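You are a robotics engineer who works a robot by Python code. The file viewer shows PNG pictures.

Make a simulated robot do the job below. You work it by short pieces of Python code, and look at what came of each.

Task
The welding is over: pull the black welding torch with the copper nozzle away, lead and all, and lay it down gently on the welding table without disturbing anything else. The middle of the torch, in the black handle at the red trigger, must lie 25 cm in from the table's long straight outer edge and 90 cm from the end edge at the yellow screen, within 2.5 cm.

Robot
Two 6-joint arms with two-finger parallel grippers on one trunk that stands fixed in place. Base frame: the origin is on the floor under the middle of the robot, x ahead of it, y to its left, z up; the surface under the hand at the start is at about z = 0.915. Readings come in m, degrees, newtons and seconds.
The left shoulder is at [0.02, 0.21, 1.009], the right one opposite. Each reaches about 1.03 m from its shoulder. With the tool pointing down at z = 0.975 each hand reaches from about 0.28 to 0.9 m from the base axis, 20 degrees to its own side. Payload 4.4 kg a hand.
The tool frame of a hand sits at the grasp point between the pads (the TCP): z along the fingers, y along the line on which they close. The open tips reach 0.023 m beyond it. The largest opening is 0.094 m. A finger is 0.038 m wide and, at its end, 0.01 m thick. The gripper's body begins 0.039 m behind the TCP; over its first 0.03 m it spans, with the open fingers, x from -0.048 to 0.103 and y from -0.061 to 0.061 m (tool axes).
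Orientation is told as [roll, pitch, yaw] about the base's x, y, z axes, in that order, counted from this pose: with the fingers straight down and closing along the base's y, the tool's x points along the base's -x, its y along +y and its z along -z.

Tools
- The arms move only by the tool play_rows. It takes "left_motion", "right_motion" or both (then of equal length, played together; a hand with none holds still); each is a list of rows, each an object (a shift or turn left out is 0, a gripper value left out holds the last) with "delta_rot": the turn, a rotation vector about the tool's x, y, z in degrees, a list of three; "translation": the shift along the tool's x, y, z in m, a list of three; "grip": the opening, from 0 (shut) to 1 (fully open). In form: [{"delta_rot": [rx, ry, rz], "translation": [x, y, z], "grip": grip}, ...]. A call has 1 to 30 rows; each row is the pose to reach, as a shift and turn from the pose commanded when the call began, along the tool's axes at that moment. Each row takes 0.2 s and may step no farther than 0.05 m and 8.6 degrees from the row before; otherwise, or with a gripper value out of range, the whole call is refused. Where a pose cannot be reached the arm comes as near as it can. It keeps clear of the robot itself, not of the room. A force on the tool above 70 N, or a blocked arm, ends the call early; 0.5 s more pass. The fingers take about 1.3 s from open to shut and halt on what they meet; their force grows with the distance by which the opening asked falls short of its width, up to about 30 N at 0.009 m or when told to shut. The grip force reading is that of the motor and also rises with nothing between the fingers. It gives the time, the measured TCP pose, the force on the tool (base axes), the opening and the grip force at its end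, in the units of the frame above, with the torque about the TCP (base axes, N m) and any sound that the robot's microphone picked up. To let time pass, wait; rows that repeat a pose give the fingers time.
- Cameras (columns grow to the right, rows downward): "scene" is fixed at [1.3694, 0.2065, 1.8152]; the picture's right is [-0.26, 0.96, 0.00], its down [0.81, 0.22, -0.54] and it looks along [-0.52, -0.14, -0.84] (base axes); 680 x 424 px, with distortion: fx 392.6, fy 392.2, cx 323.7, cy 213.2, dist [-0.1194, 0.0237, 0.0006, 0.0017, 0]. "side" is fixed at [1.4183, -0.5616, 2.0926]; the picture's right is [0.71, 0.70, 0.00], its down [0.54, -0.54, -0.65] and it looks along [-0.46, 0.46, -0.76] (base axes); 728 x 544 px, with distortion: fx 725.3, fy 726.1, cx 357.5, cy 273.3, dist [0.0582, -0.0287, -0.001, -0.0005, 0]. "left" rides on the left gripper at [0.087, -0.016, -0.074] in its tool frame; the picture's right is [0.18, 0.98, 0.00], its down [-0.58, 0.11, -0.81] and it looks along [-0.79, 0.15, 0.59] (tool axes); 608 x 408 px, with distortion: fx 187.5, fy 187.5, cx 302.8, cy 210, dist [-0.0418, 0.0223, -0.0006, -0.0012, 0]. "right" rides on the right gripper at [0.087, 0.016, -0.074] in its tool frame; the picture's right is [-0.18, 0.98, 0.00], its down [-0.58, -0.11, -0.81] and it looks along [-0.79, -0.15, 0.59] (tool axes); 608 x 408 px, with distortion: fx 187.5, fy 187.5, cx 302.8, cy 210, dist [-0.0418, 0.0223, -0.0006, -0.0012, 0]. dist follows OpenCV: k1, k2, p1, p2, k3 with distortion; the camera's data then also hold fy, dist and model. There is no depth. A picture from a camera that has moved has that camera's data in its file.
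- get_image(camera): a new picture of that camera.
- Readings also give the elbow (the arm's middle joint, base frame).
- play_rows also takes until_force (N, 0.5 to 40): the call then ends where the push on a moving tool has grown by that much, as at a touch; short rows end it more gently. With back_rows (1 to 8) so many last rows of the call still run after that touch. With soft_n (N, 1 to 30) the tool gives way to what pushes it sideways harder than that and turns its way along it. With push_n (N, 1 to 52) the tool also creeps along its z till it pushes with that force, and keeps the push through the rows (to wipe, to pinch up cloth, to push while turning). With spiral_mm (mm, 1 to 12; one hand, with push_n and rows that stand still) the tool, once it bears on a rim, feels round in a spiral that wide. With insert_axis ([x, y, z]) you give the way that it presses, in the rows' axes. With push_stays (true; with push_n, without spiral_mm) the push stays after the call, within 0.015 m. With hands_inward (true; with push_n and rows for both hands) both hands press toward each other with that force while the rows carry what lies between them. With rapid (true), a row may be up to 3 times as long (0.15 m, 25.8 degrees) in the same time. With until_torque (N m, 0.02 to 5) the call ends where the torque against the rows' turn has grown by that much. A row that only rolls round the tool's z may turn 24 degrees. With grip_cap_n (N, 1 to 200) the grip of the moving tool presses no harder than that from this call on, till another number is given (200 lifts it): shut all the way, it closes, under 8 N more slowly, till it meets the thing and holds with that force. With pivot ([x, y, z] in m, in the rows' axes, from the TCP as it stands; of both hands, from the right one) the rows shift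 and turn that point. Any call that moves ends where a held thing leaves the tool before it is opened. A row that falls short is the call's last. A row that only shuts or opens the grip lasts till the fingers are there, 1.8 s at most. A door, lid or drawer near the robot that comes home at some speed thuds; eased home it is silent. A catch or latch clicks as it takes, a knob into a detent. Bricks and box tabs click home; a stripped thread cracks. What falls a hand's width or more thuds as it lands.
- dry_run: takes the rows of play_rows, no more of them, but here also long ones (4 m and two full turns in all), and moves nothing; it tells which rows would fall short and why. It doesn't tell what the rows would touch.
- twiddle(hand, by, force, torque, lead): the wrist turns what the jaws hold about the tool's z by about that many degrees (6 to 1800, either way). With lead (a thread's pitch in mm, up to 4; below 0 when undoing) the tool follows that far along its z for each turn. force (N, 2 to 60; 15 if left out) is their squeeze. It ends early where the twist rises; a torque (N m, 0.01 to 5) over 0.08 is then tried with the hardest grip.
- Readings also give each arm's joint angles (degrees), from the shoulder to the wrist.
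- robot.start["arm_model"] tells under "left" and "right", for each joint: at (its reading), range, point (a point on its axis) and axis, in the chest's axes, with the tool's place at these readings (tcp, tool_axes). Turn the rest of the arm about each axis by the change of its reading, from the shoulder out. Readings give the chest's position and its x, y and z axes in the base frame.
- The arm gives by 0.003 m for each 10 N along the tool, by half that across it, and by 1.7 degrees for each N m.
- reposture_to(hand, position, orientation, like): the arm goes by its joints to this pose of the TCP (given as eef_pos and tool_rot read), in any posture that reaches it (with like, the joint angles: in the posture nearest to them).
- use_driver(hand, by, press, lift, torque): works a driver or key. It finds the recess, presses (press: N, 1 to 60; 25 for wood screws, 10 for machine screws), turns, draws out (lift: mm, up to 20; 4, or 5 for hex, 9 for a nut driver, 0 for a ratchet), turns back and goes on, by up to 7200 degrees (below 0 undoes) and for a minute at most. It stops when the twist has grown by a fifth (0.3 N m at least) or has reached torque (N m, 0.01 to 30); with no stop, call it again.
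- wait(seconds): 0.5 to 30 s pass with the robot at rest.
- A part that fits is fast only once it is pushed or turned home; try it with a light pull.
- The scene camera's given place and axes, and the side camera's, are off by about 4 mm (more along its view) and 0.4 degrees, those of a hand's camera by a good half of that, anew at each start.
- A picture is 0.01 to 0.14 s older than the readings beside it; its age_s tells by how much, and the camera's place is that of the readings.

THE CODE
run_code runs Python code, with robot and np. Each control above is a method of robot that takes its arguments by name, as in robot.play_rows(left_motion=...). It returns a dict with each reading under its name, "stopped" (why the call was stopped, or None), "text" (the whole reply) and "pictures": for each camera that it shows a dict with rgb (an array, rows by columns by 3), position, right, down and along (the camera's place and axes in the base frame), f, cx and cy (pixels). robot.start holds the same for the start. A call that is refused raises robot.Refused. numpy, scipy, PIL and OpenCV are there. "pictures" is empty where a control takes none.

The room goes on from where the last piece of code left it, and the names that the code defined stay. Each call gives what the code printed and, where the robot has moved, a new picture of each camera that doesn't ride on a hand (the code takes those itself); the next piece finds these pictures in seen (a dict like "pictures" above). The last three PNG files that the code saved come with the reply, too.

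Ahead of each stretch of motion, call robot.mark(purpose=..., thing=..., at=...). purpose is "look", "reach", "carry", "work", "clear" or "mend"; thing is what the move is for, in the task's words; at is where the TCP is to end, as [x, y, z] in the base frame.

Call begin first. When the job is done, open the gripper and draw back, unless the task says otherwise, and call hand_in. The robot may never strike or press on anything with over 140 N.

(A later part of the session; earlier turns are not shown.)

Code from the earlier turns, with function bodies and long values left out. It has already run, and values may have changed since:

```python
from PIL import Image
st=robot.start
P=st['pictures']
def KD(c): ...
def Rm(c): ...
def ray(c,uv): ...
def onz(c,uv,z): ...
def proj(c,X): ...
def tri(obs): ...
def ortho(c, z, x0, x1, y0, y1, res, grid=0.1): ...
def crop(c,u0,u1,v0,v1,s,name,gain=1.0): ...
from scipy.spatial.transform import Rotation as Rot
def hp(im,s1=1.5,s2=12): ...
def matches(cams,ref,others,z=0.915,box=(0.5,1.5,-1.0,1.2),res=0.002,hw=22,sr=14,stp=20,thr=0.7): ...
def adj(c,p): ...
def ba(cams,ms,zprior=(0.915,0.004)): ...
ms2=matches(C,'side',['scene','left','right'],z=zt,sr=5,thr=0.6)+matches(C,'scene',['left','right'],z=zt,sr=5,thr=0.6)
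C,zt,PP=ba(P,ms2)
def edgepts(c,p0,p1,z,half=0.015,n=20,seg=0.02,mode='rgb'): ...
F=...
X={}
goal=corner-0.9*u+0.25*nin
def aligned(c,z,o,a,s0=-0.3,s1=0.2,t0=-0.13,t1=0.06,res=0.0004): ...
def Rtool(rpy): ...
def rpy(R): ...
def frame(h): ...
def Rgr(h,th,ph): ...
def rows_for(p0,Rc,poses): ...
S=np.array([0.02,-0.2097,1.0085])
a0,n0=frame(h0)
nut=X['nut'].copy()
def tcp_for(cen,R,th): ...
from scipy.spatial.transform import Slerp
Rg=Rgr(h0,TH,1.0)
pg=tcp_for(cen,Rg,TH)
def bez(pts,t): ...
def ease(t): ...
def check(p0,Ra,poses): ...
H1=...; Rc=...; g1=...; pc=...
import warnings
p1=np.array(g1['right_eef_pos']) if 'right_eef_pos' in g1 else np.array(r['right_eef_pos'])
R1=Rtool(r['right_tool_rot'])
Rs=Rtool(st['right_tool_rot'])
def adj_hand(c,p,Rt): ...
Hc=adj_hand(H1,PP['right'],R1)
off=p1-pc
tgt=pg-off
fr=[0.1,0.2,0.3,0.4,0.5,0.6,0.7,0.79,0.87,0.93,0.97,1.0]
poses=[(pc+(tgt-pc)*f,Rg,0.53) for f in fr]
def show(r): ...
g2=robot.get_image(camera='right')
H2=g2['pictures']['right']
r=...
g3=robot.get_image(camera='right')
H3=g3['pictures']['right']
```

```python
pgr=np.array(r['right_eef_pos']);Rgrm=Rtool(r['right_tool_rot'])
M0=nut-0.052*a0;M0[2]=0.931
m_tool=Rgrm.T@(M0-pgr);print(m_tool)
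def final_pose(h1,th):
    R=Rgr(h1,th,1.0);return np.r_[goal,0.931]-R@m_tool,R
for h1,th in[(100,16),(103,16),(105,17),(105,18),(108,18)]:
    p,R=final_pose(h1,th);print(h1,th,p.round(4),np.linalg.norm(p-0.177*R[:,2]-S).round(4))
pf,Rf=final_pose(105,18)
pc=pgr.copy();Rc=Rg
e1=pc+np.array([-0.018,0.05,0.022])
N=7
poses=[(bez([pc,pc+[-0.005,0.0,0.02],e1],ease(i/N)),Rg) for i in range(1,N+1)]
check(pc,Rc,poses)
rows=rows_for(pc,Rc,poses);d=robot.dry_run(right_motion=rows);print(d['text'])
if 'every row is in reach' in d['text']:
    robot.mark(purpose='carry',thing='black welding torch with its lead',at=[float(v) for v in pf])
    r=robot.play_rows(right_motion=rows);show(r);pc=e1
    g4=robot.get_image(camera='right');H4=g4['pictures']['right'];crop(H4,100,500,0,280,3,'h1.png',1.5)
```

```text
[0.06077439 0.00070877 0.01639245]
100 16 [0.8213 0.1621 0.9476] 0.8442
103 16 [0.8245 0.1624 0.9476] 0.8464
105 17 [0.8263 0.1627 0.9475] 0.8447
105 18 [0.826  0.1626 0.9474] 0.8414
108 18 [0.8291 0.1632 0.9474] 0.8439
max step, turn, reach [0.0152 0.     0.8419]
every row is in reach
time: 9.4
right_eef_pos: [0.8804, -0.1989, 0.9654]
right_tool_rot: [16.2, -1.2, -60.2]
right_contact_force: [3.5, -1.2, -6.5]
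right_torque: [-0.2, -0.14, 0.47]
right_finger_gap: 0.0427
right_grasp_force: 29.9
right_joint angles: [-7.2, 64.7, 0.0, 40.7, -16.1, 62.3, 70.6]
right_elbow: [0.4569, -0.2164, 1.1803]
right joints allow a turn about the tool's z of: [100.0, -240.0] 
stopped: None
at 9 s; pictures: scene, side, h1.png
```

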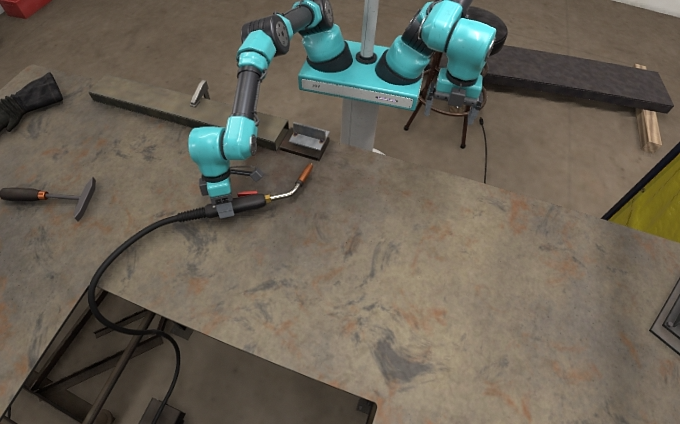

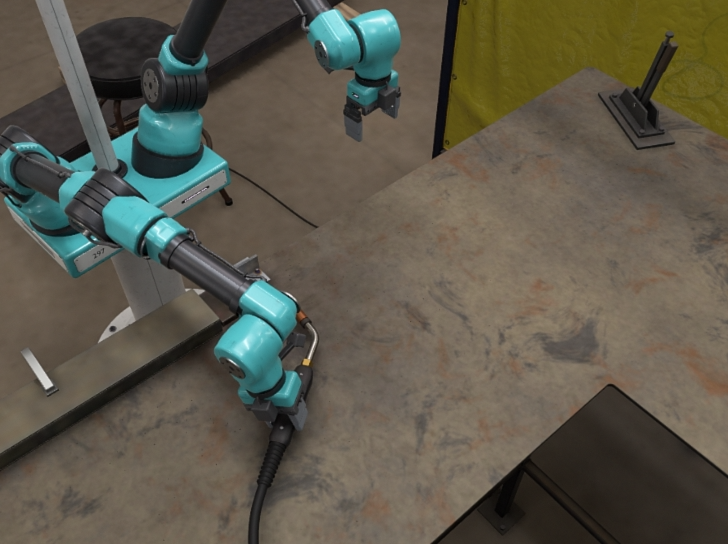

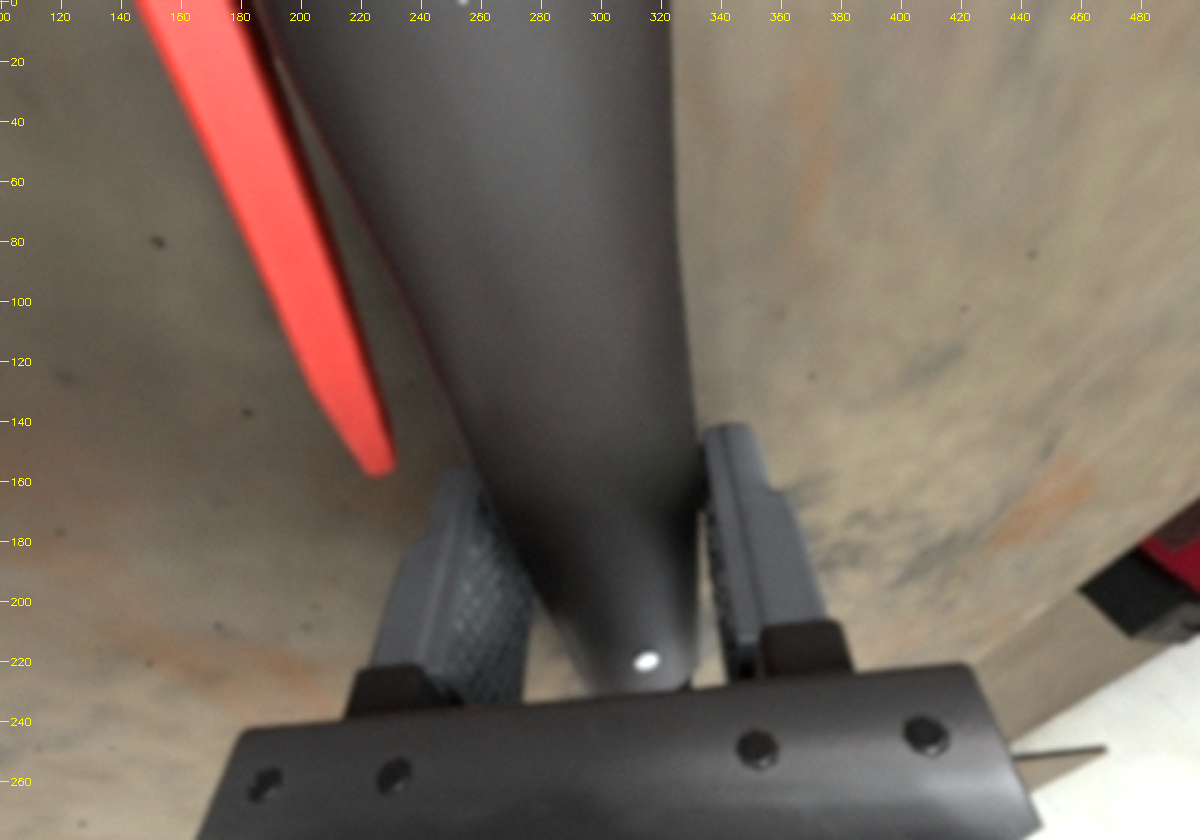

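```python
e2=np.array([0.840,0.07,0.969]);R2=Rgr(115,16.5,1.0)
N=16;sl_=Slerp([0,1],Rot.from_matrix([Rc,R2]))
poses=[(pc+(e2-pc)*ease(i/N),sl_(ease(i/N)**2).as_matrix()) for i in range(1,N+1)]
check(pc,Rc,poses)
rows=rows_for(pc,Rc,poses);d=robot.dry_run(right_motion=rows);print(d['text'])
if 'every row is in reach' in d['text']:
    r=robot.play_rows(right_motion=rows);show(r);pc=e2;Rc=R2
    g5=robot.get_image(camera='right');H5=g5['pictures']['right'];crop(H5,100,500,0,280,3,'h1.png',1.5)
```

```text
max step, turn, reach [0.0264 0.5435 0.8264]
every row is in reach
time: 13.3
right_eef_pos: [0.8409, 0.0697, 0.967]
right_tool_rot: [16.6, -1.3, -64.4]
right_contact_force: [3.7, -3.3, -5.8]
right_torque: [-0.13, -0.09, 0.43]
right_finger_gap: 0.0427
right_grasp_force: 29.9
right_joint angles: [-25.0, 71.0, 0.0, 42.0, -21.7, 60.1, 96.4]
right_elbow: [0.4335, -0.0692, 1.1816]
right joints allow a turn about the tool's z of: [70.0, -270.0] 
stopped: None
at 13 s; pictures: scene, side, h1.png
```

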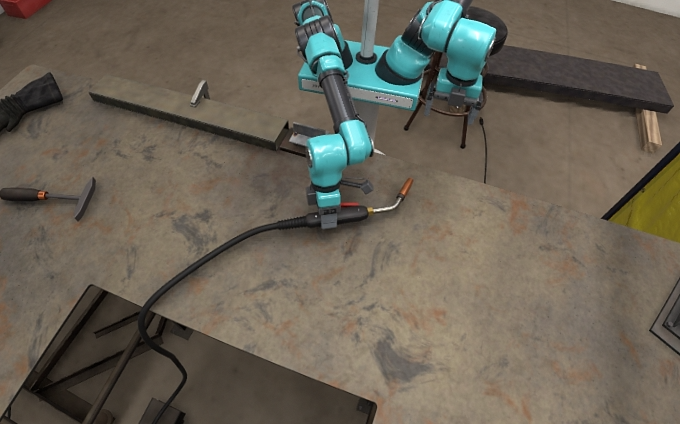

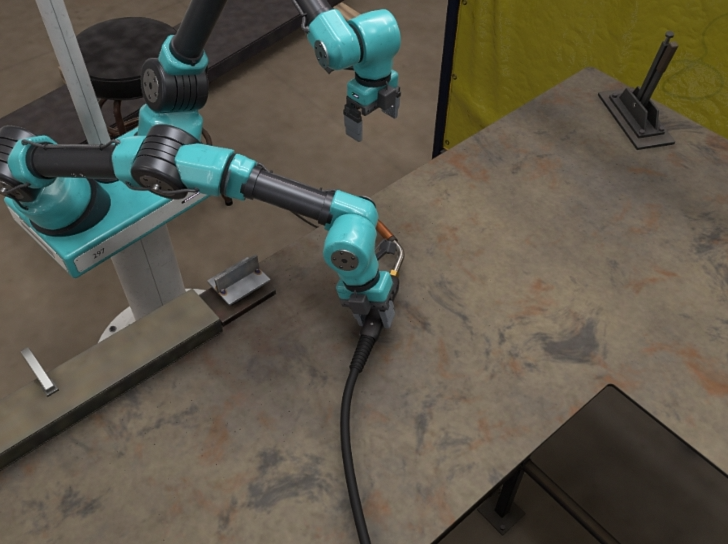

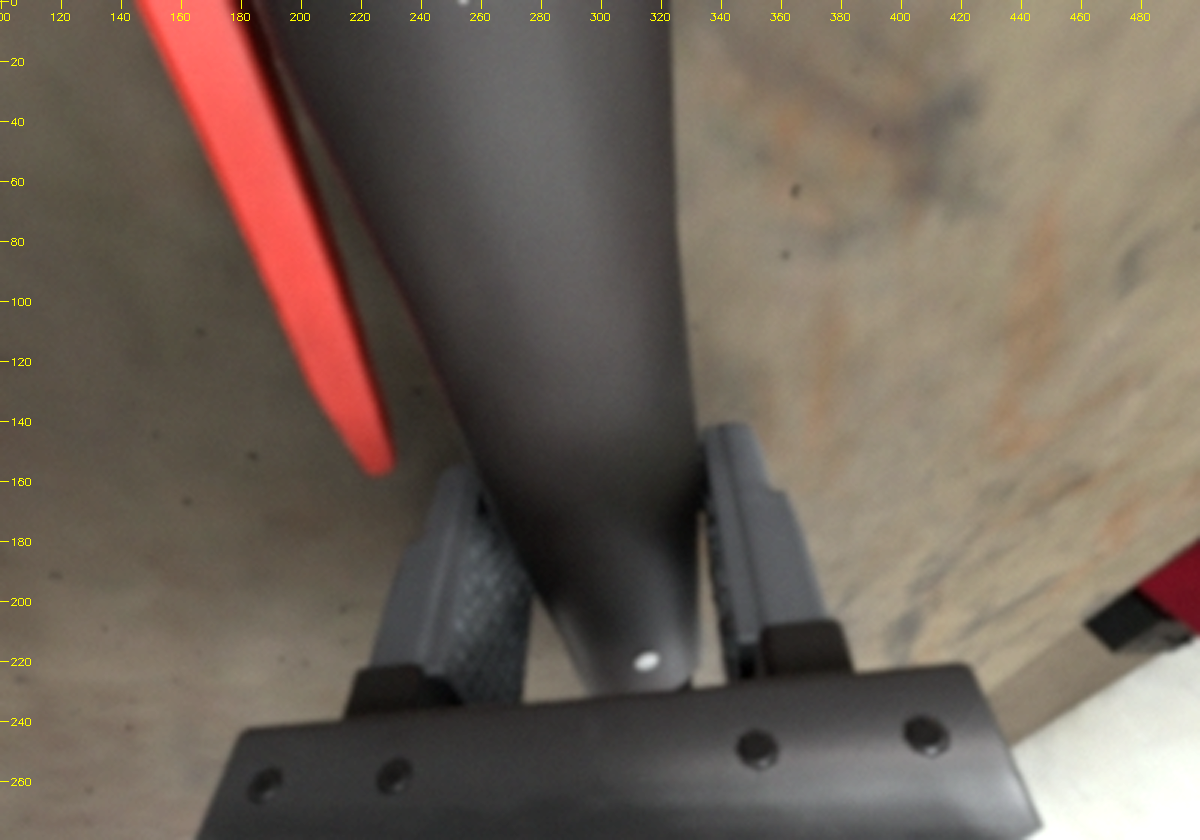

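```python
C2,zt2,PP2=ba(P,ms2,zprior=(0.915,0.0003))
def table_frame(C,z):
    e=np.vstack([edgepts(C[k],(0.545+0.094*ya,ya),(0.545+0.094*yb,yb),z) for k,(ya,yb) in {'side':(0.2,1.08),'scene':(0.03,1.0),'left':(0.25,0.9)}.items()])
    l=np.polyfit(e[:,1],e[:,0],1,w=e[:,2])
    e=np.vstack([edgepts(C['side'],(xa,1.14-0.094*(xa-0.66)),(xb,1.14-0.094*(xb-0.66)),z,half=0.025,n=5,seg=0.01) for xa,xb in [(0.69,0.77),(0.89,1.04)]])
    b=np.mean(e[:,1]+l[0]*e[:,0]);s=l[0]
    cor=np.linalg.solve([[1,-s],[s,1]],[l[1],b]);return cor,np.array([s,1])/np.hypot(1,s),np.array([1,-s])/np.hypot(1,s)
cor2,u2,n2=table_frame(C2,zt2);goal2=cor2-0.9*u2+0.25*n2;print(goal,goal2)
for n in('rivF','rivR','nut'): print(n,tri([(C2[k],np.array(v)) for k,v in F[n].items()])[0].round(4),X[n].round(4))
goal=goal2
pf,Rf=final_pose(112,19);print(pf,np.linalg.norm(pf-0.177*Rf[:,2]-S))
offc=np.array(r['right_eef_pos'])-pc;print(offc)
e3=pf-offc+[0,0,0.006]
ld=np.array([-0.68,0.73,0])
ov=e3+0.022*ld;ov[2]=0.966
sl_=Slerp([0,1],Rot.from_matrix([Rc,Rf]))
N1,N2=10,5
poses=[(bez([pc,np.array([e3[0]-0.002,e3[1]-0.01,0.969]),ov],ease(i/N1)),sl_(ease(i/N1)).as_matrix()) for i in range(1,N1+1)]
poses+=[(ov+(e3-ov)*ease(i/N2),Rf) for i in range(1,N2+1)]
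zz=[pc[2]+(e3[2]-pc[2])*ease((i-5)/(N1+N2-5)) for i in range(1,N1+N2+1)]
poses=[(np.r_[q[0][:2],z],q[1]) for q,z in zip(poses,zz)]
check(pc,Rc,poses);print(np.array([q[0] for q in poses]).round(4))
rows=rows_for(pc,Rc,poses);d=robot.dry_run(right_motion=rows+rows_for(pc,Rc,[(e3-[0,0,0.01],Rf)]));print(d['text'])
```

```text
scene [-2.  -0.2 -3.1] [-0.15  0.14 -0.03]
right [3.4 0.4 1.3] [ 0.14 -0.15  0.1 ]
left [-1.5  0.8  4.8] [0.23 0.   0.09]
side [-4.4 -3.8 -3.5] [-0.02 -0.13 -0.37]
z 0.9149236334114608 cost 172.04820631064553 1575 median 0.1844461956212741
[0.81620184 0.22259961] [0.81606346 0.21985373]
rivF [ 0.8615 -0.1736  0.947 ] [ 0.8619 -0.174   0.9446]
rivR [ 0.9162 -0.2713  0.9475] [ 0.9167 -0.2718  0.9451]
nut [ 0.8466 -0.1466  0.9351] [ 0.8469 -0.1469  0.9327]
[0.83283028 0.16139921 0.94726913] 0.8428371565621179
[ 0.0009 -0.0003 -0.002 ]
max step, turn, reach [0.0187 0.6033 0.8432]
[[0.8395 0.074  0.969 ]
 [0.8381 0.0851 0.969 ]
 [0.8357 0.1013 0.969 ]
 [0.8327 0.1198 0.969 ]
 [0.8292 0.1378 0.969 ]
 [0.8256 0.1531 0.9687]
 [0.8222 0.1647 0.9677]
 [0.8194 0.1723 0.9662]
 [0.8176 0.1765 0.9643]
 [0.817  0.1778 0.9621]
 [0.8184 0.1762 0.96  ]
 [0.8221 0.1722 0.9581]
 [0.8268 0.1672 0.9566]
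 [0.8305 0.1632 0.9556]
 [0.8319 0.1617 0.9553]]
every row is in reach
at 14 s; pictures: scene, side
```

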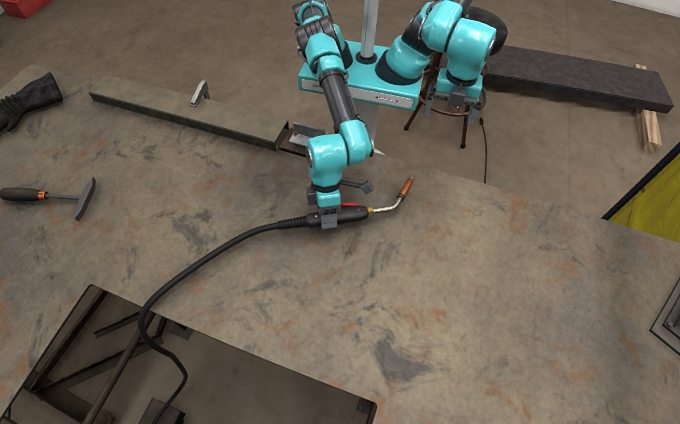

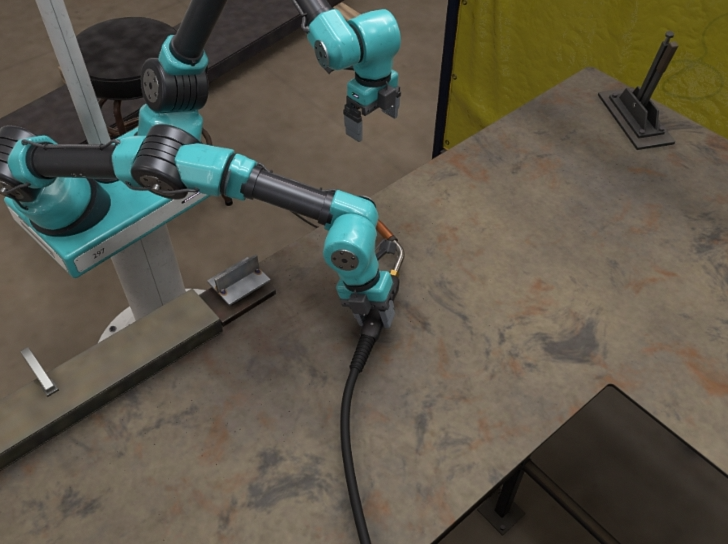

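```python
robot.mark(purpose='carry',thing='black welding torch with its lead',at=[float(v) for v in pf])
r=robot.play_rows(right_motion=rows);show(r);pc=e3;Rc=Rf
pm=np.array(r['right_eef_pos']);Rmm=Rtool(r['right_tool_rot']);print('middle',pm+Rmm@m_tool,goal)
g6=robot.get_image(camera='right');H6=g6['pictures']['right'];crop(H6,100,500,0,280,3,'h1.png',1.5);print(g6['text'])
```

```text
time: 17.0
right_eef_pos: [0.8334, 0.1613, 0.9536]
right_tool_rot: [18.7, -1.3, -68.0]
right_contact_force: [0.4, -0.7, -6.5]
right_torque: [-0.16, -0.06, 0.19]
right_finger_gap: 0.0427
right_grasp_force: 30.1
right_joint angles: [-30.4, 81.3, 0.0, 26.1, -22.9, 65.4, 103.4]
right_elbow: [0.4259, 0.0043, 1.1184]
right joints allow a turn about the tool's z of: [60.0, -270.0] 
stopped: None
middle [0.81626481 0.21953298 0.93692527] [0.81606346 0.21985373]
taken
at 17 s; pictures: scene, side, h1.png
```

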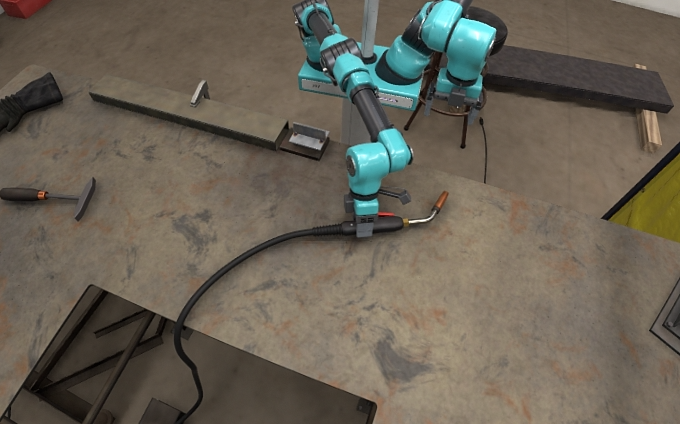

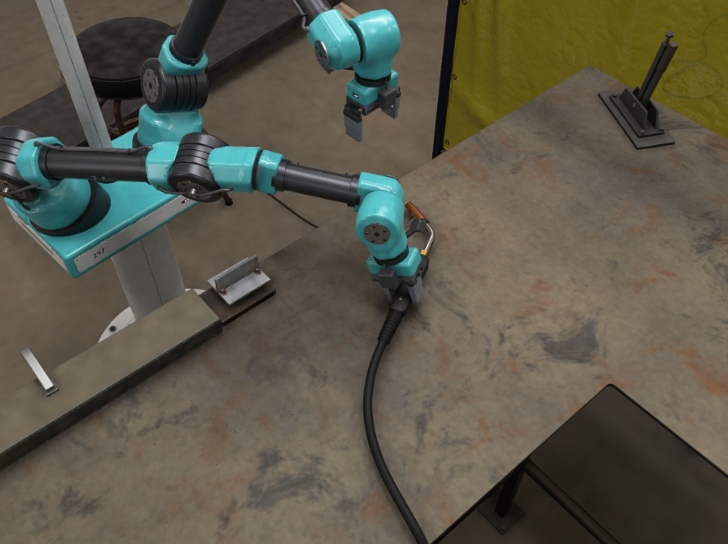

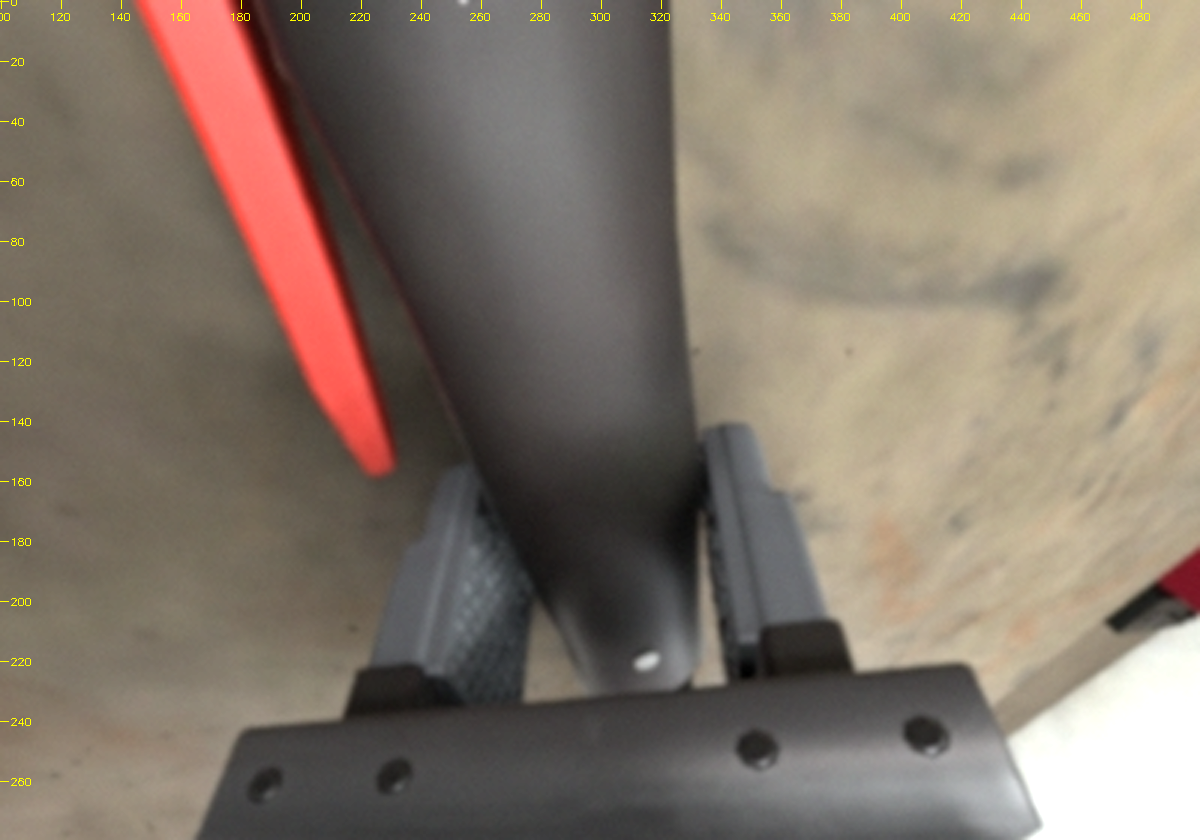

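```python
poses=[(pc-np.array([0,0,0.0013*i]),Rc) for i in range(1,9)]
r=robot.play_rows(right_motion=rows_for(pc,Rc,poses),until_force=5.0);show(r)
pm=np.array(r['right_eef_pos']);Rmm=Rtool(r['right_tool_rot']);print('middle',pm+Rmm@m_tool,goal)
```

```text
time: 19.6
right_eef_pos: [0.8327, 0.1634, 0.9479]
right_tool_rot: [18.9, -1.1, -67.8]
right_contact_force: [0.9, -0.6, -5.1]
right_torque: [-0.09, -0.02, 0.13]
right_finger_gap: 0.0427
right_grasp_force: 29.8
right_joint angles: [-30.4, 81.0, 0.0, 27.8, -22.9, 64.0, 103.6]
right_elbow: [0.4222, -0.0019, 1.1188]
right joints allow a turn about the tool's z of: [60.0, -270.0]
stopped in row 8 (right hand): the force on the tool changed by as much as was asked; the commanded pose now lies on the row's line, as far along as the tool got 
stopped: stopped in row 8 (right hand): the force on the tool changed by as much as was asked; the commanded pose now lies on the row's line, as far along as the tool got
middle [0.81538905 0.2216469  0.93145703] [0.81606346 0.21985373]
at 20 s; pictures: scene, side
```

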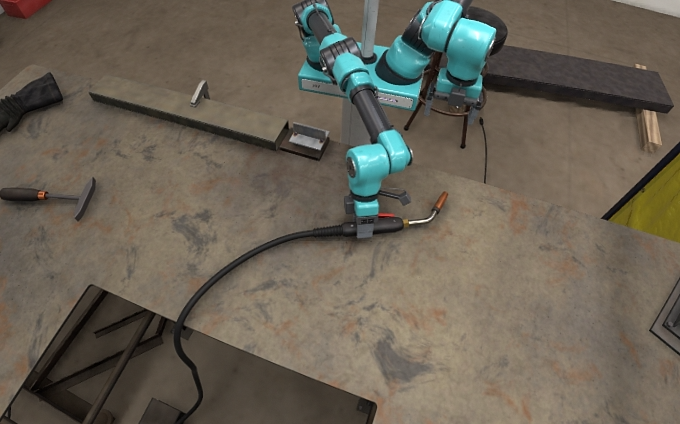

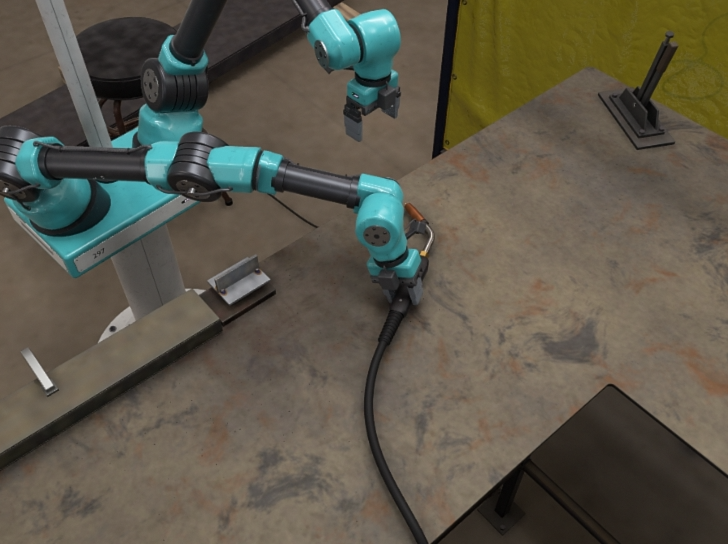

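```python
end=np.array([0.74,0.05,1.09])
robot.mark(purpose='clear',thing='black welding torch',at=[float(v) for v in end])
r=robot.play_rows(right_motion=[{'translation':[0,0,0.0005],'grip':0.46},{'translation':[0,0,0],'grip':0.51},{'translation':[0,0,-0.003],'grip':0.58}]);show(r)
g7=robot.get_image(camera='right');H7=g7['pictures']['right'];crop(H7,100,500,0,280,3,'h1.png',1.5)
```

```text
time: 21.1
right_eef_pos: [0.8309, 0.1613, 0.9497]
right_tool_rot: [19.3, -1.1, -68.4]
right_contact_force: [2.5, 0.9, 1.2]
right_torque: [-0.03, 0.01, 0.02]
right_finger_gap: 0.0555
right_grasp_force: 1.6
right_joint angles: [-30.4, 79.3, 0.0, 31.2, -23.6, 61.9, 105.2]
right_elbow: [0.4207, -0.0023, 1.1334]
right joints allow a turn about the tool's z of: [60.0, -270.0] 
stopped: None
at 21 s; pictures: scene, side, h1.png
```

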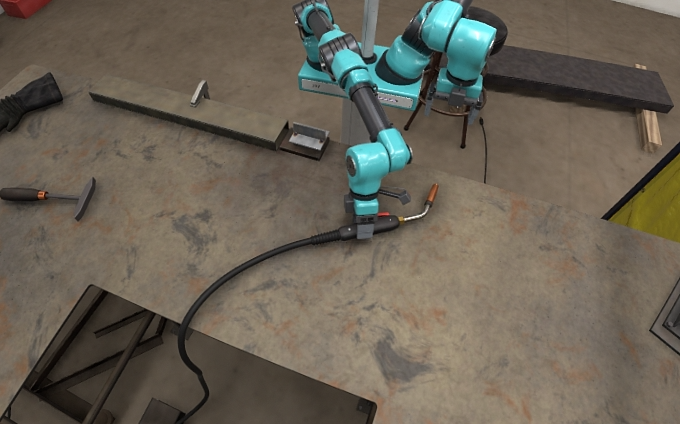

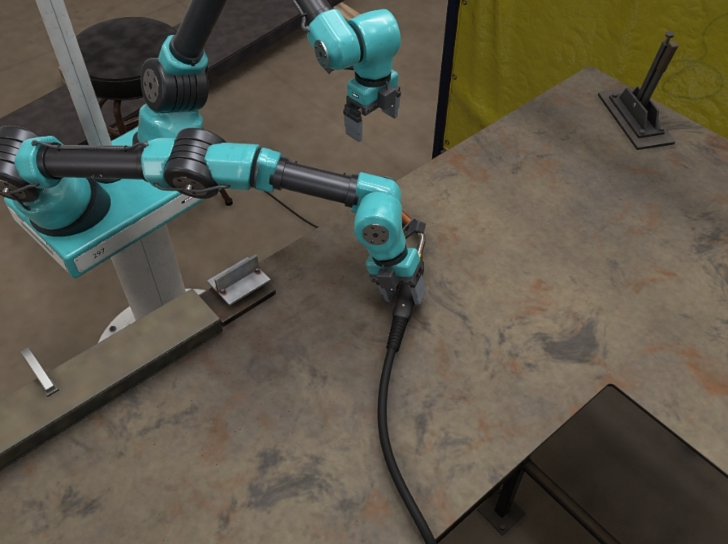

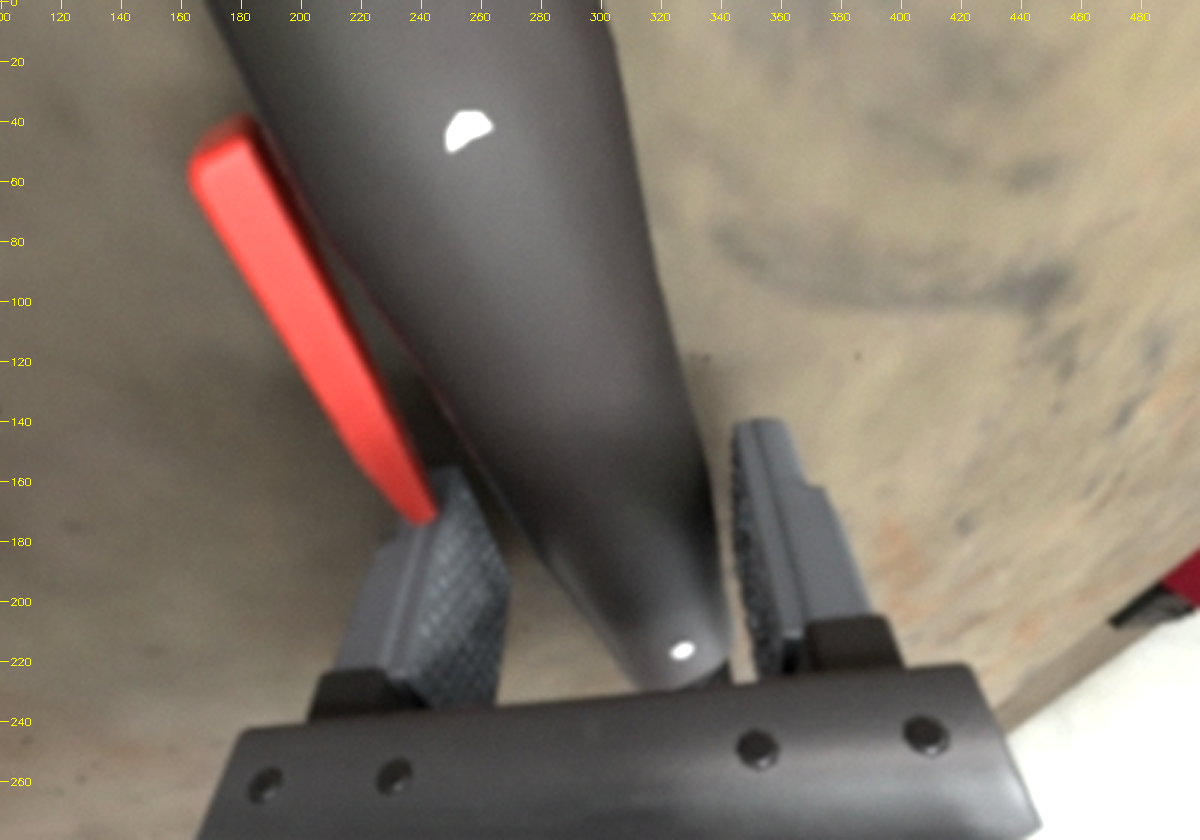

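```python
w=robot.wait(seconds=1.0);show(w)
def snap():
    out={}
    for k in('scene','side','left','right'):
        c=robot.get_image(camera=k)['pictures'][k]
        out[k]=adj(c,PP2[k]) if k!='right' else c
    return out
Q=snap()
crop(Q['right'],100,500,0,280,3,'h1.png',1.5)
crop(Q['scene'],290,460,170,260,7,'c1.png',1.4)
crop(Q['left'],60,360,40,240,4,'c2.png',1.4)
```

```text
time: 23.3
right_eef_pos: [0.8306, 0.1612, 0.9498]
right_tool_rot: [19.3, -1.1, -68.4]
right_contact_force: [1.9, 0.3, 1.8]
right_mean force: [2.02, 0.03, 0.85]
right_torque: [-0.01, -0.04, -0.01]
right_finger_gap: 0.0555
right_grasp_force: 0.8
right_joint angles: [-30.4, 79.2, 0.0, 31.4, -23.6, 61.8, 105.3]
right_elbow: [0.4215, -0.0023, 1.1319] 
stopped: None
at 23 s; pictures: scene, side, h1.png, c1.png, c2.png
```

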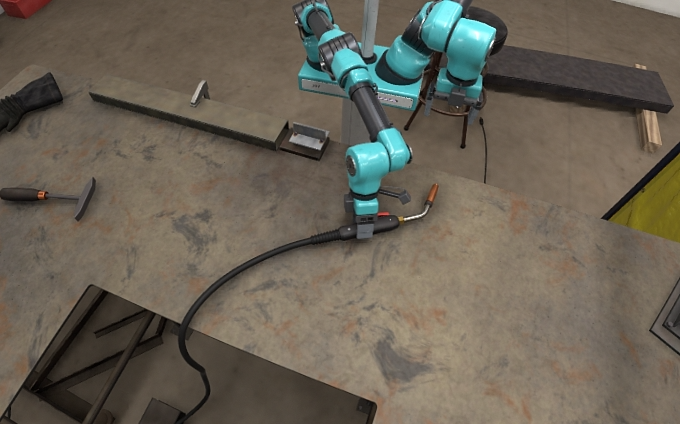

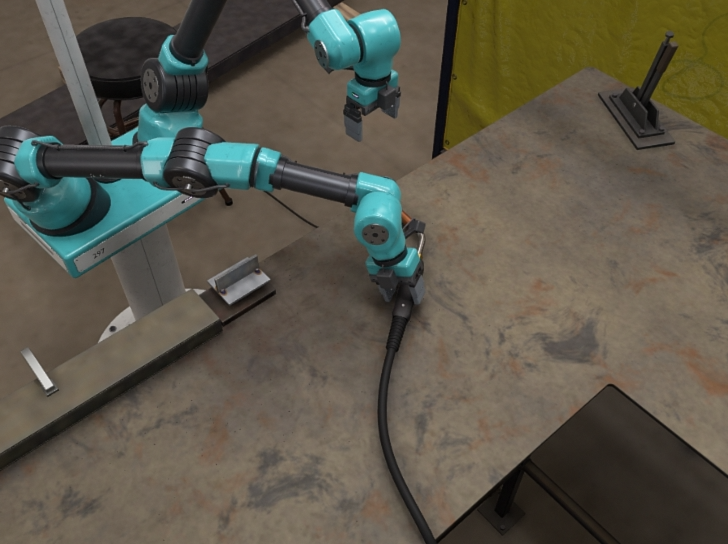

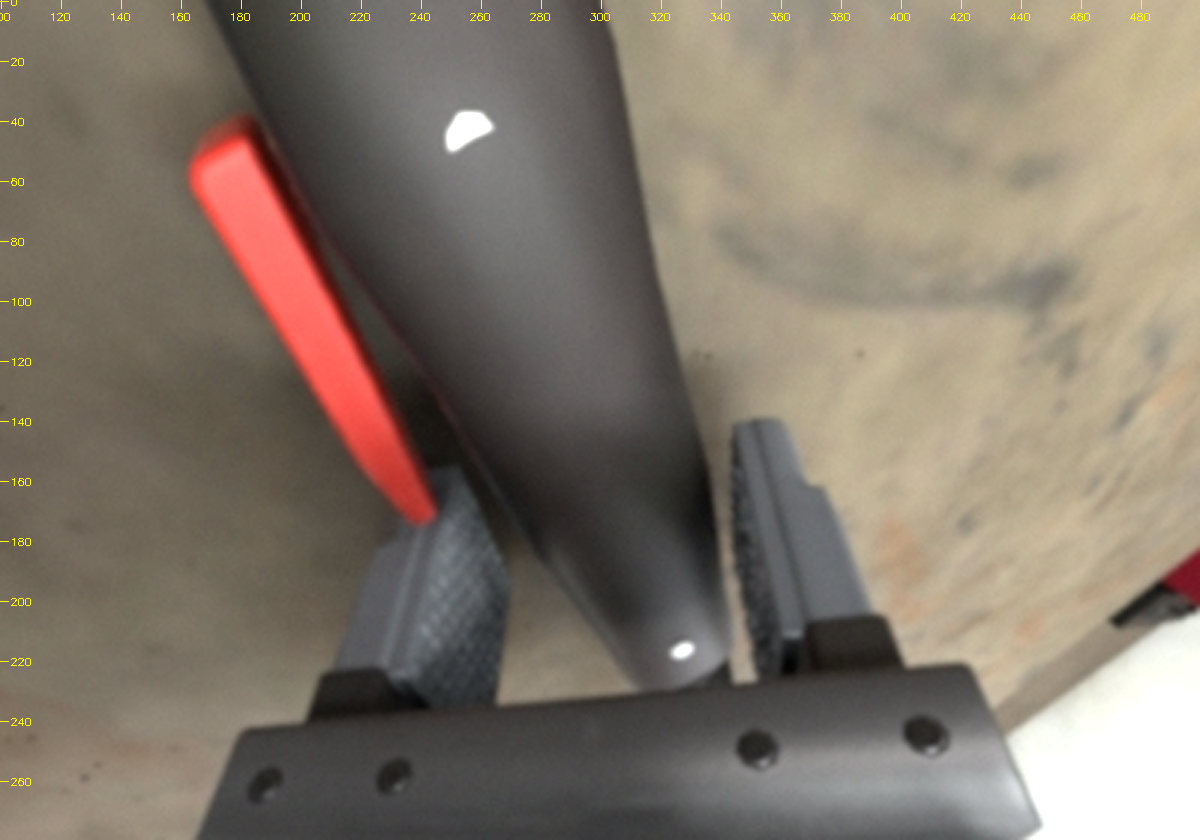

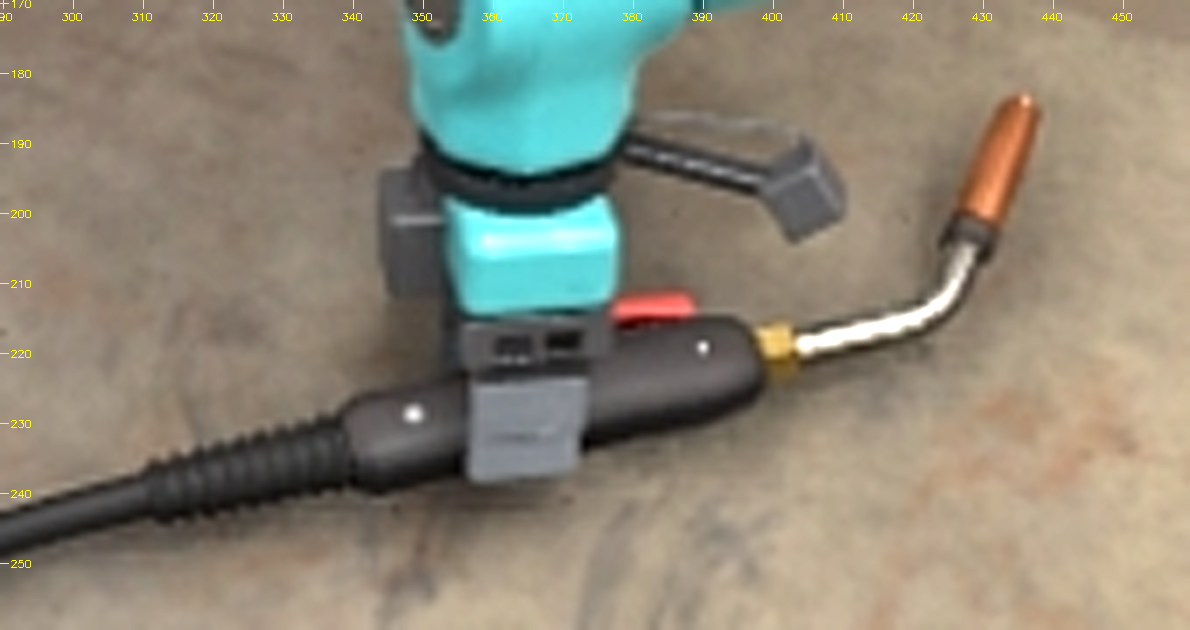

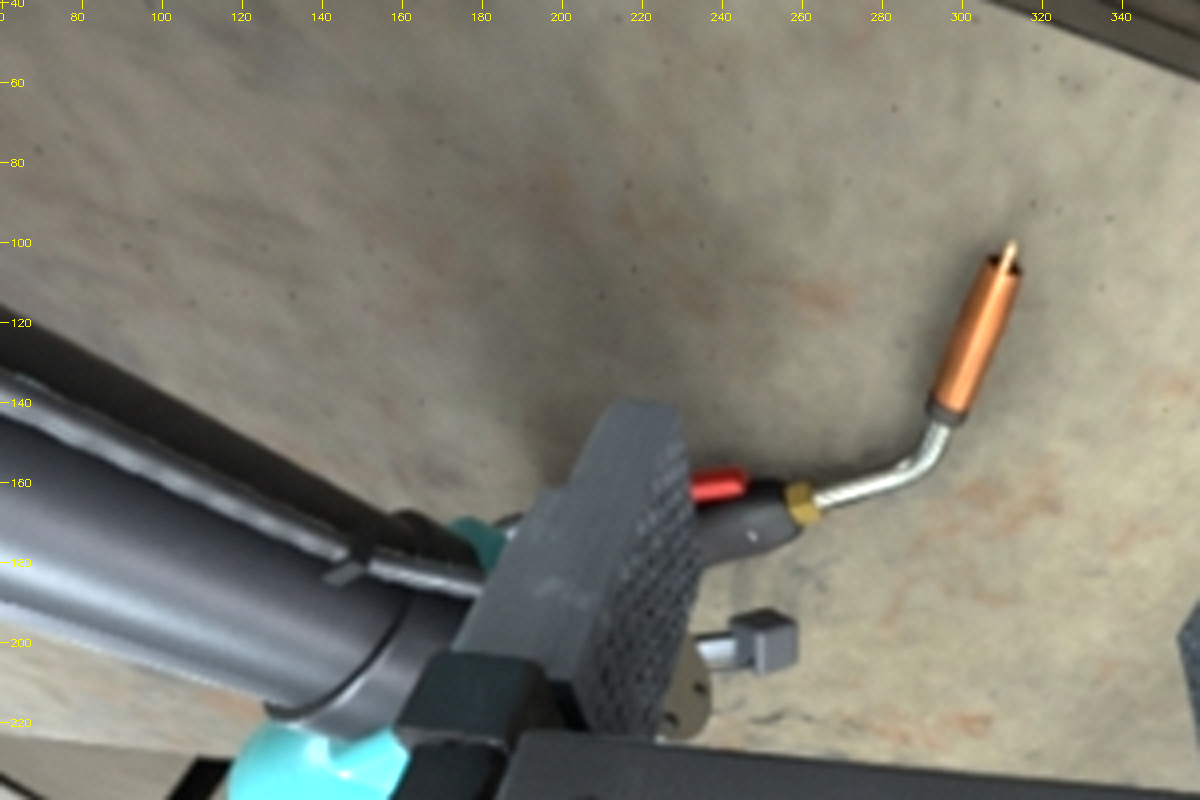

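```python
pm=np.array(w['right_eef_pos']);Rmm=Rtool(w['right_tool_rot'])
rF=onz(Q['scene'],[(390,219.1)],0.947)[0];rR=onz(Q['scene'],[(348.7,228.6)],0.9475)[0]
print(rF,rR,np.linalg.norm(rF-rR))
print(tri([(Q['scene'],np.array((390,219.1))),(Q['left'],np.array((247.7,173.6)))]))
print('wire',tri([(Q['scene'],np.array((436.4,183))),(Q['left'],np.array((312.8,99.8)))]))
aa=(rF-rR);aa[2]=0;aa/=np.linalg.norm(aa);nn=np.array([aa[1],-aa[0],0]);print('heading',np.degrees(np.arctan2(aa[1],aa[0])))
nutn=rF+0.031*aa;nutn[2]=0.931
Mn=nutn-0.052*aa;print('middle',Mn,Mn[:2]-goal)
for nm,(s,t) in {'trigR':(-0.082,-0.034),'h-near front':(-0.085,-0.02),'h-near rear':(-0.125,-0.02),'h-far front':(-0.085,0.02),'h-far rear':(-0.125,0.02)}.items():
    for dz in(-0.008,0.014): print(nm,dz,(Rmm.T@(nutn+s*aa+t*nn+[0,0,dz]-pm)).round(4))
print('near tip',[(pm+Rmm@np.array([x,-0.0555/2-0.01,0.023])).round(4) for x in(-0.019,0.019)])
print(Rmm.T@np.array([2.02,0.03,0.85]))
```

```text
[0.80473793 0.22972876 0.947     ] [0.86099807 0.13262999 0.9475    ] 0.11222132360913874
(array([0.8056574 , 0.22980075, 0.94838098]), [array([0., 0.]), array([-0.1, -0. ])])
wire (array([0.64064043, 0.33666834, 0.93099723]), [array([-0.1, -0. ]), array([0.2, 0.1])])
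heading 120.08849133438558
middle [0.815266   0.21155847 0.931     ] [-0.00079746 -0.00829526]
trigR -0.008 [ 0.0183 -0.0323  0.0167]
trigR 0.014 [ 0.0179 -0.025  -0.004 ]
h-near front -0.008 [ 0.0174 -0.0188  0.0215]
h-near front 0.014 [ 0.017  -0.0115  0.0007]
h-near rear -0.008 [-0.0222 -0.0135  0.0241]
h-near rear 0.014 [-0.0226 -0.0062  0.0034]
h-far front -0.008 [0.0233 0.0186 0.0344]
h-far front 0.014 [0.0229 0.0259 0.0137]
h-far rear -0.008 [-0.0163  0.0239  0.0371]
h-far rear 0.014 [-0.0167  0.0312  0.0163]
near tip [array([0.8118, 0.1326, 0.916 ]), array([0.7978, 0.1679, 0.9153])]
[-0.73190423  2.05936564 -0.16470995]
at 23 s; pictures: none, as the robot has not moved
```

```python
rows=[{'translation':[x,y,z],'grip':g} for x,y,z,g in[(-0.001,0,-0.002,0.62),(-0.002,0,-0.005,0.68),(-0.003,0,-0.009,0.75),(-0.004,0,-0.015,0.82),(-0.005,0,-0.024,0.89),(-0.005,0,-0.036,0.95),(-0.005,0,-0.049,1.0),(-0.005,-0.001,-0.06,1.0),(-0.005,-0.002,-0.066,1.0)]]
d=robot.dry_run(right_motion=rows);print(d['text'])
if 'every row is in reach' in d['text']:
    r=robot.play_rows(right_motion=rows);show(r)
    Q=snap()
    crop(Q['right'],100,500,0,280,3,'h1.png',1.5)
    crop(Q['scene'],290,460,170,260,7,'c1.png',1.4)
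```

```text
every row is in reach
time: 25.6
right_eef_pos: [0.8126, 0.1494, 1.0116]
right_tool_rot: [19.0, -1.1, -68.3]
right_contact_force: [-1.0, -0.2, 0.6]
right_torque: [-0.02, 0.02, -0.04]
right_finger_gap: 0.0942
right_grasp_force: 0.0
right_joint angles: [-31.7, 71.3, 0.0, 39.7, -23.6, 62.2, 106.6]
right_elbow: [0.4064, -0.0245, 1.1933]
right joints allow a turn about the tool's z of: [60.0, -270.0] 
stopped: None
at 26 s; pictures: scene, side, h1.png, c1.png
```

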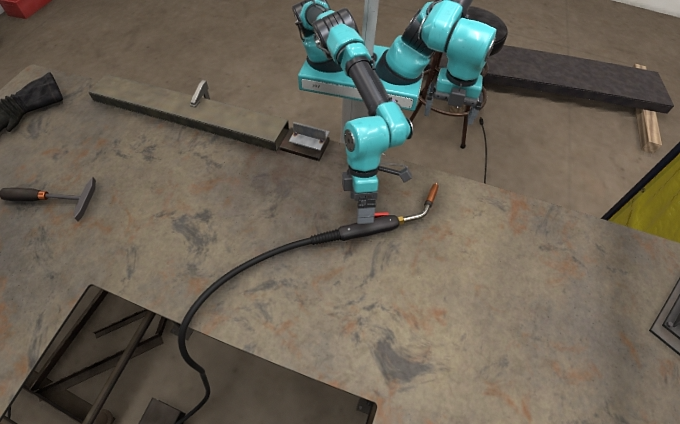

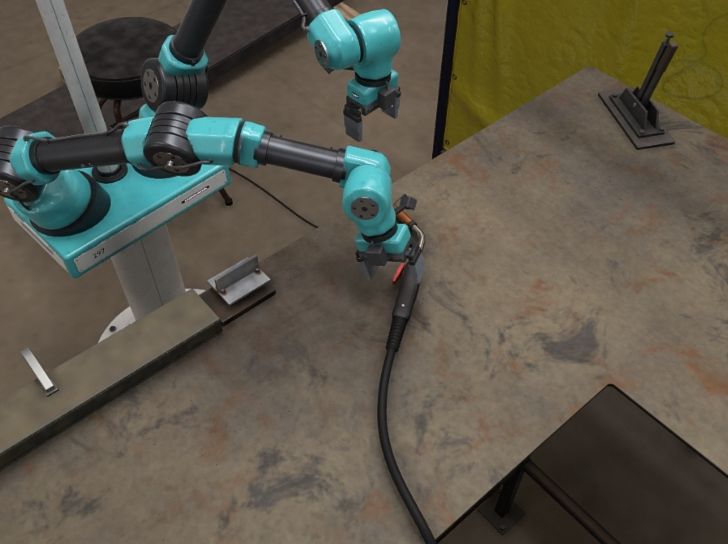

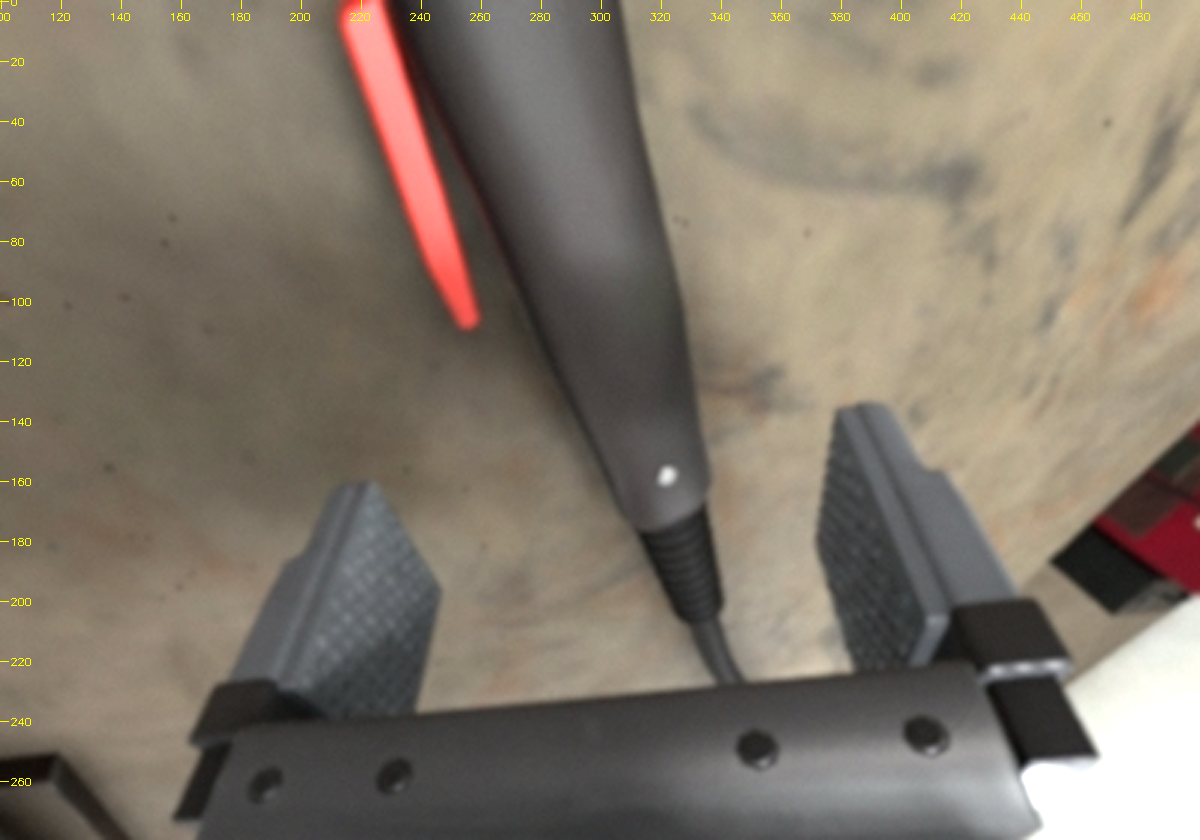

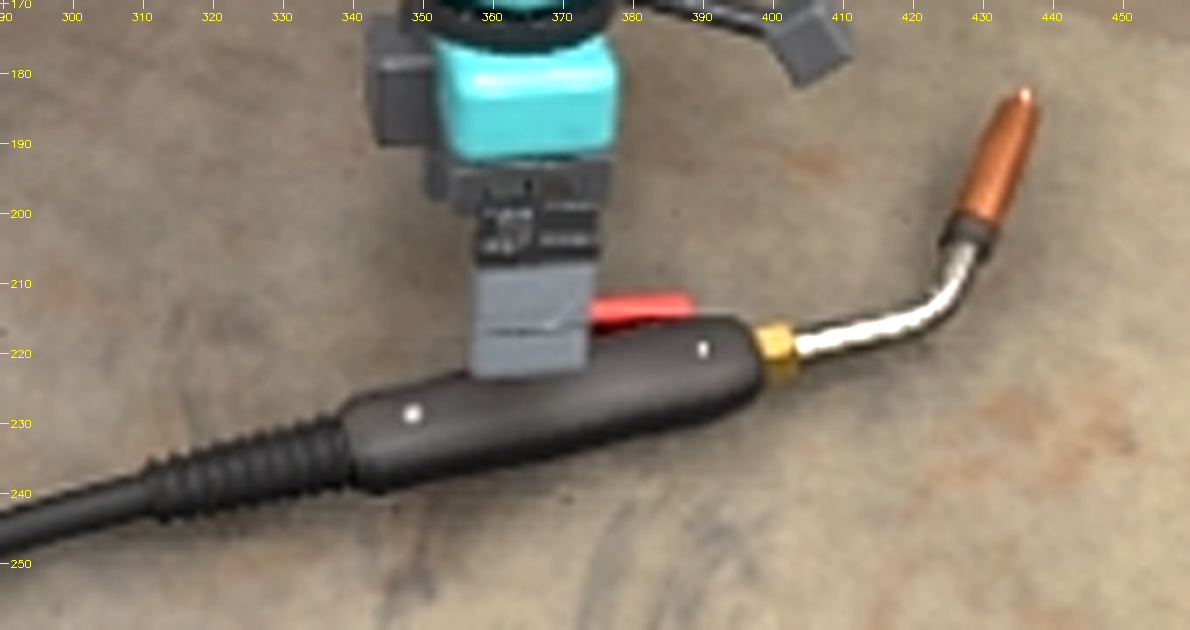

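```python
SL=np.array([0.02,0.2095,1.0085])
pR=np.array(r['right_eef_pos']);RR=Rtool(r['right_tool_rot'])
pL=np.array(r['left_eef_pos']);RL=Rtool(r['left_tool_rot'])
h2=120.1;RgL=Rgr(h2,3,0)
cenL=nutn-0.117*aa
pgL=cenL-RgL[:,2]*0.0125
preL=pgL-0.055*RgL[:,2]
ref=nutn-0.059*aa-0.011*nn
ref_t=RgL.T@(ref-pgL)
RfL=Rgr(125,3,0);pfL=np.r_[goal,0.931]-RfL@ref_t
print(pgL,pfL,[np.linalg.norm(p-0.177*R[:,2]-SL).round(4) for p,R in[(preL,RgL),(pgL,RgL),(pfL,RfL)]])
endR=np.array([0.67,-0.18,1.14]);RendR=Rgr(125,5,0)
N=18
sR=Slerp([0,1],Rot.from_matrix([RR,RendR]));sL=Slerp([0,1],Rot.from_matrix([RL,RgL]))
posR=[(bez([pR,pR+[-0.05,-0.06,0.09],endR],ease(i/15)),sR(ease(i/15)).as_matrix()) for i in range(1,N+1)]
posL=[(bez([pL,preL+[-0.035,0.01,0.09],preL],ease((i-2)/(N-2))),sL(ease((i-2)/(N-3))).as_matrix(),1-0.36*ease((i-2)/(N-2))) for i in range(1,N+1)]
print(min(np.linalg.norm(a_[0]-b_[0]) for a_,b_ in zip(posR,posL)),max(np.linalg.norm(q[0]-0.177*q[1][:,2]-SL) for q in posL))
check(pR,RR,posR);check(pL,RL,posL)
rowsR=rows_for(pR,RR,posR);rowsL=rows_for(pL,RL,posL)
d=robot.dry_run(right_motion=rowsR+rowsR[-1:]*2,left_motion=rowsL+rows_for(pL,RL,[(pgL,RgL),(pfL,RfL)]));print(d['text'])
```

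```text
[0.84728692 0.15498899 0.94348287] [0.8577974  0.17826853 0.94348287] [np.float64(0.8358), np.float64(0.829), np.float64(0.8385)]
0.21668876205298024 0.8358127373181893
max step, turn, reach [0.0436 2.0096 0.8298]
max step, turn, reach [0.0372 6.2793 0.9075]
every row is in reach
at 26 s; pictures: scene, side
```

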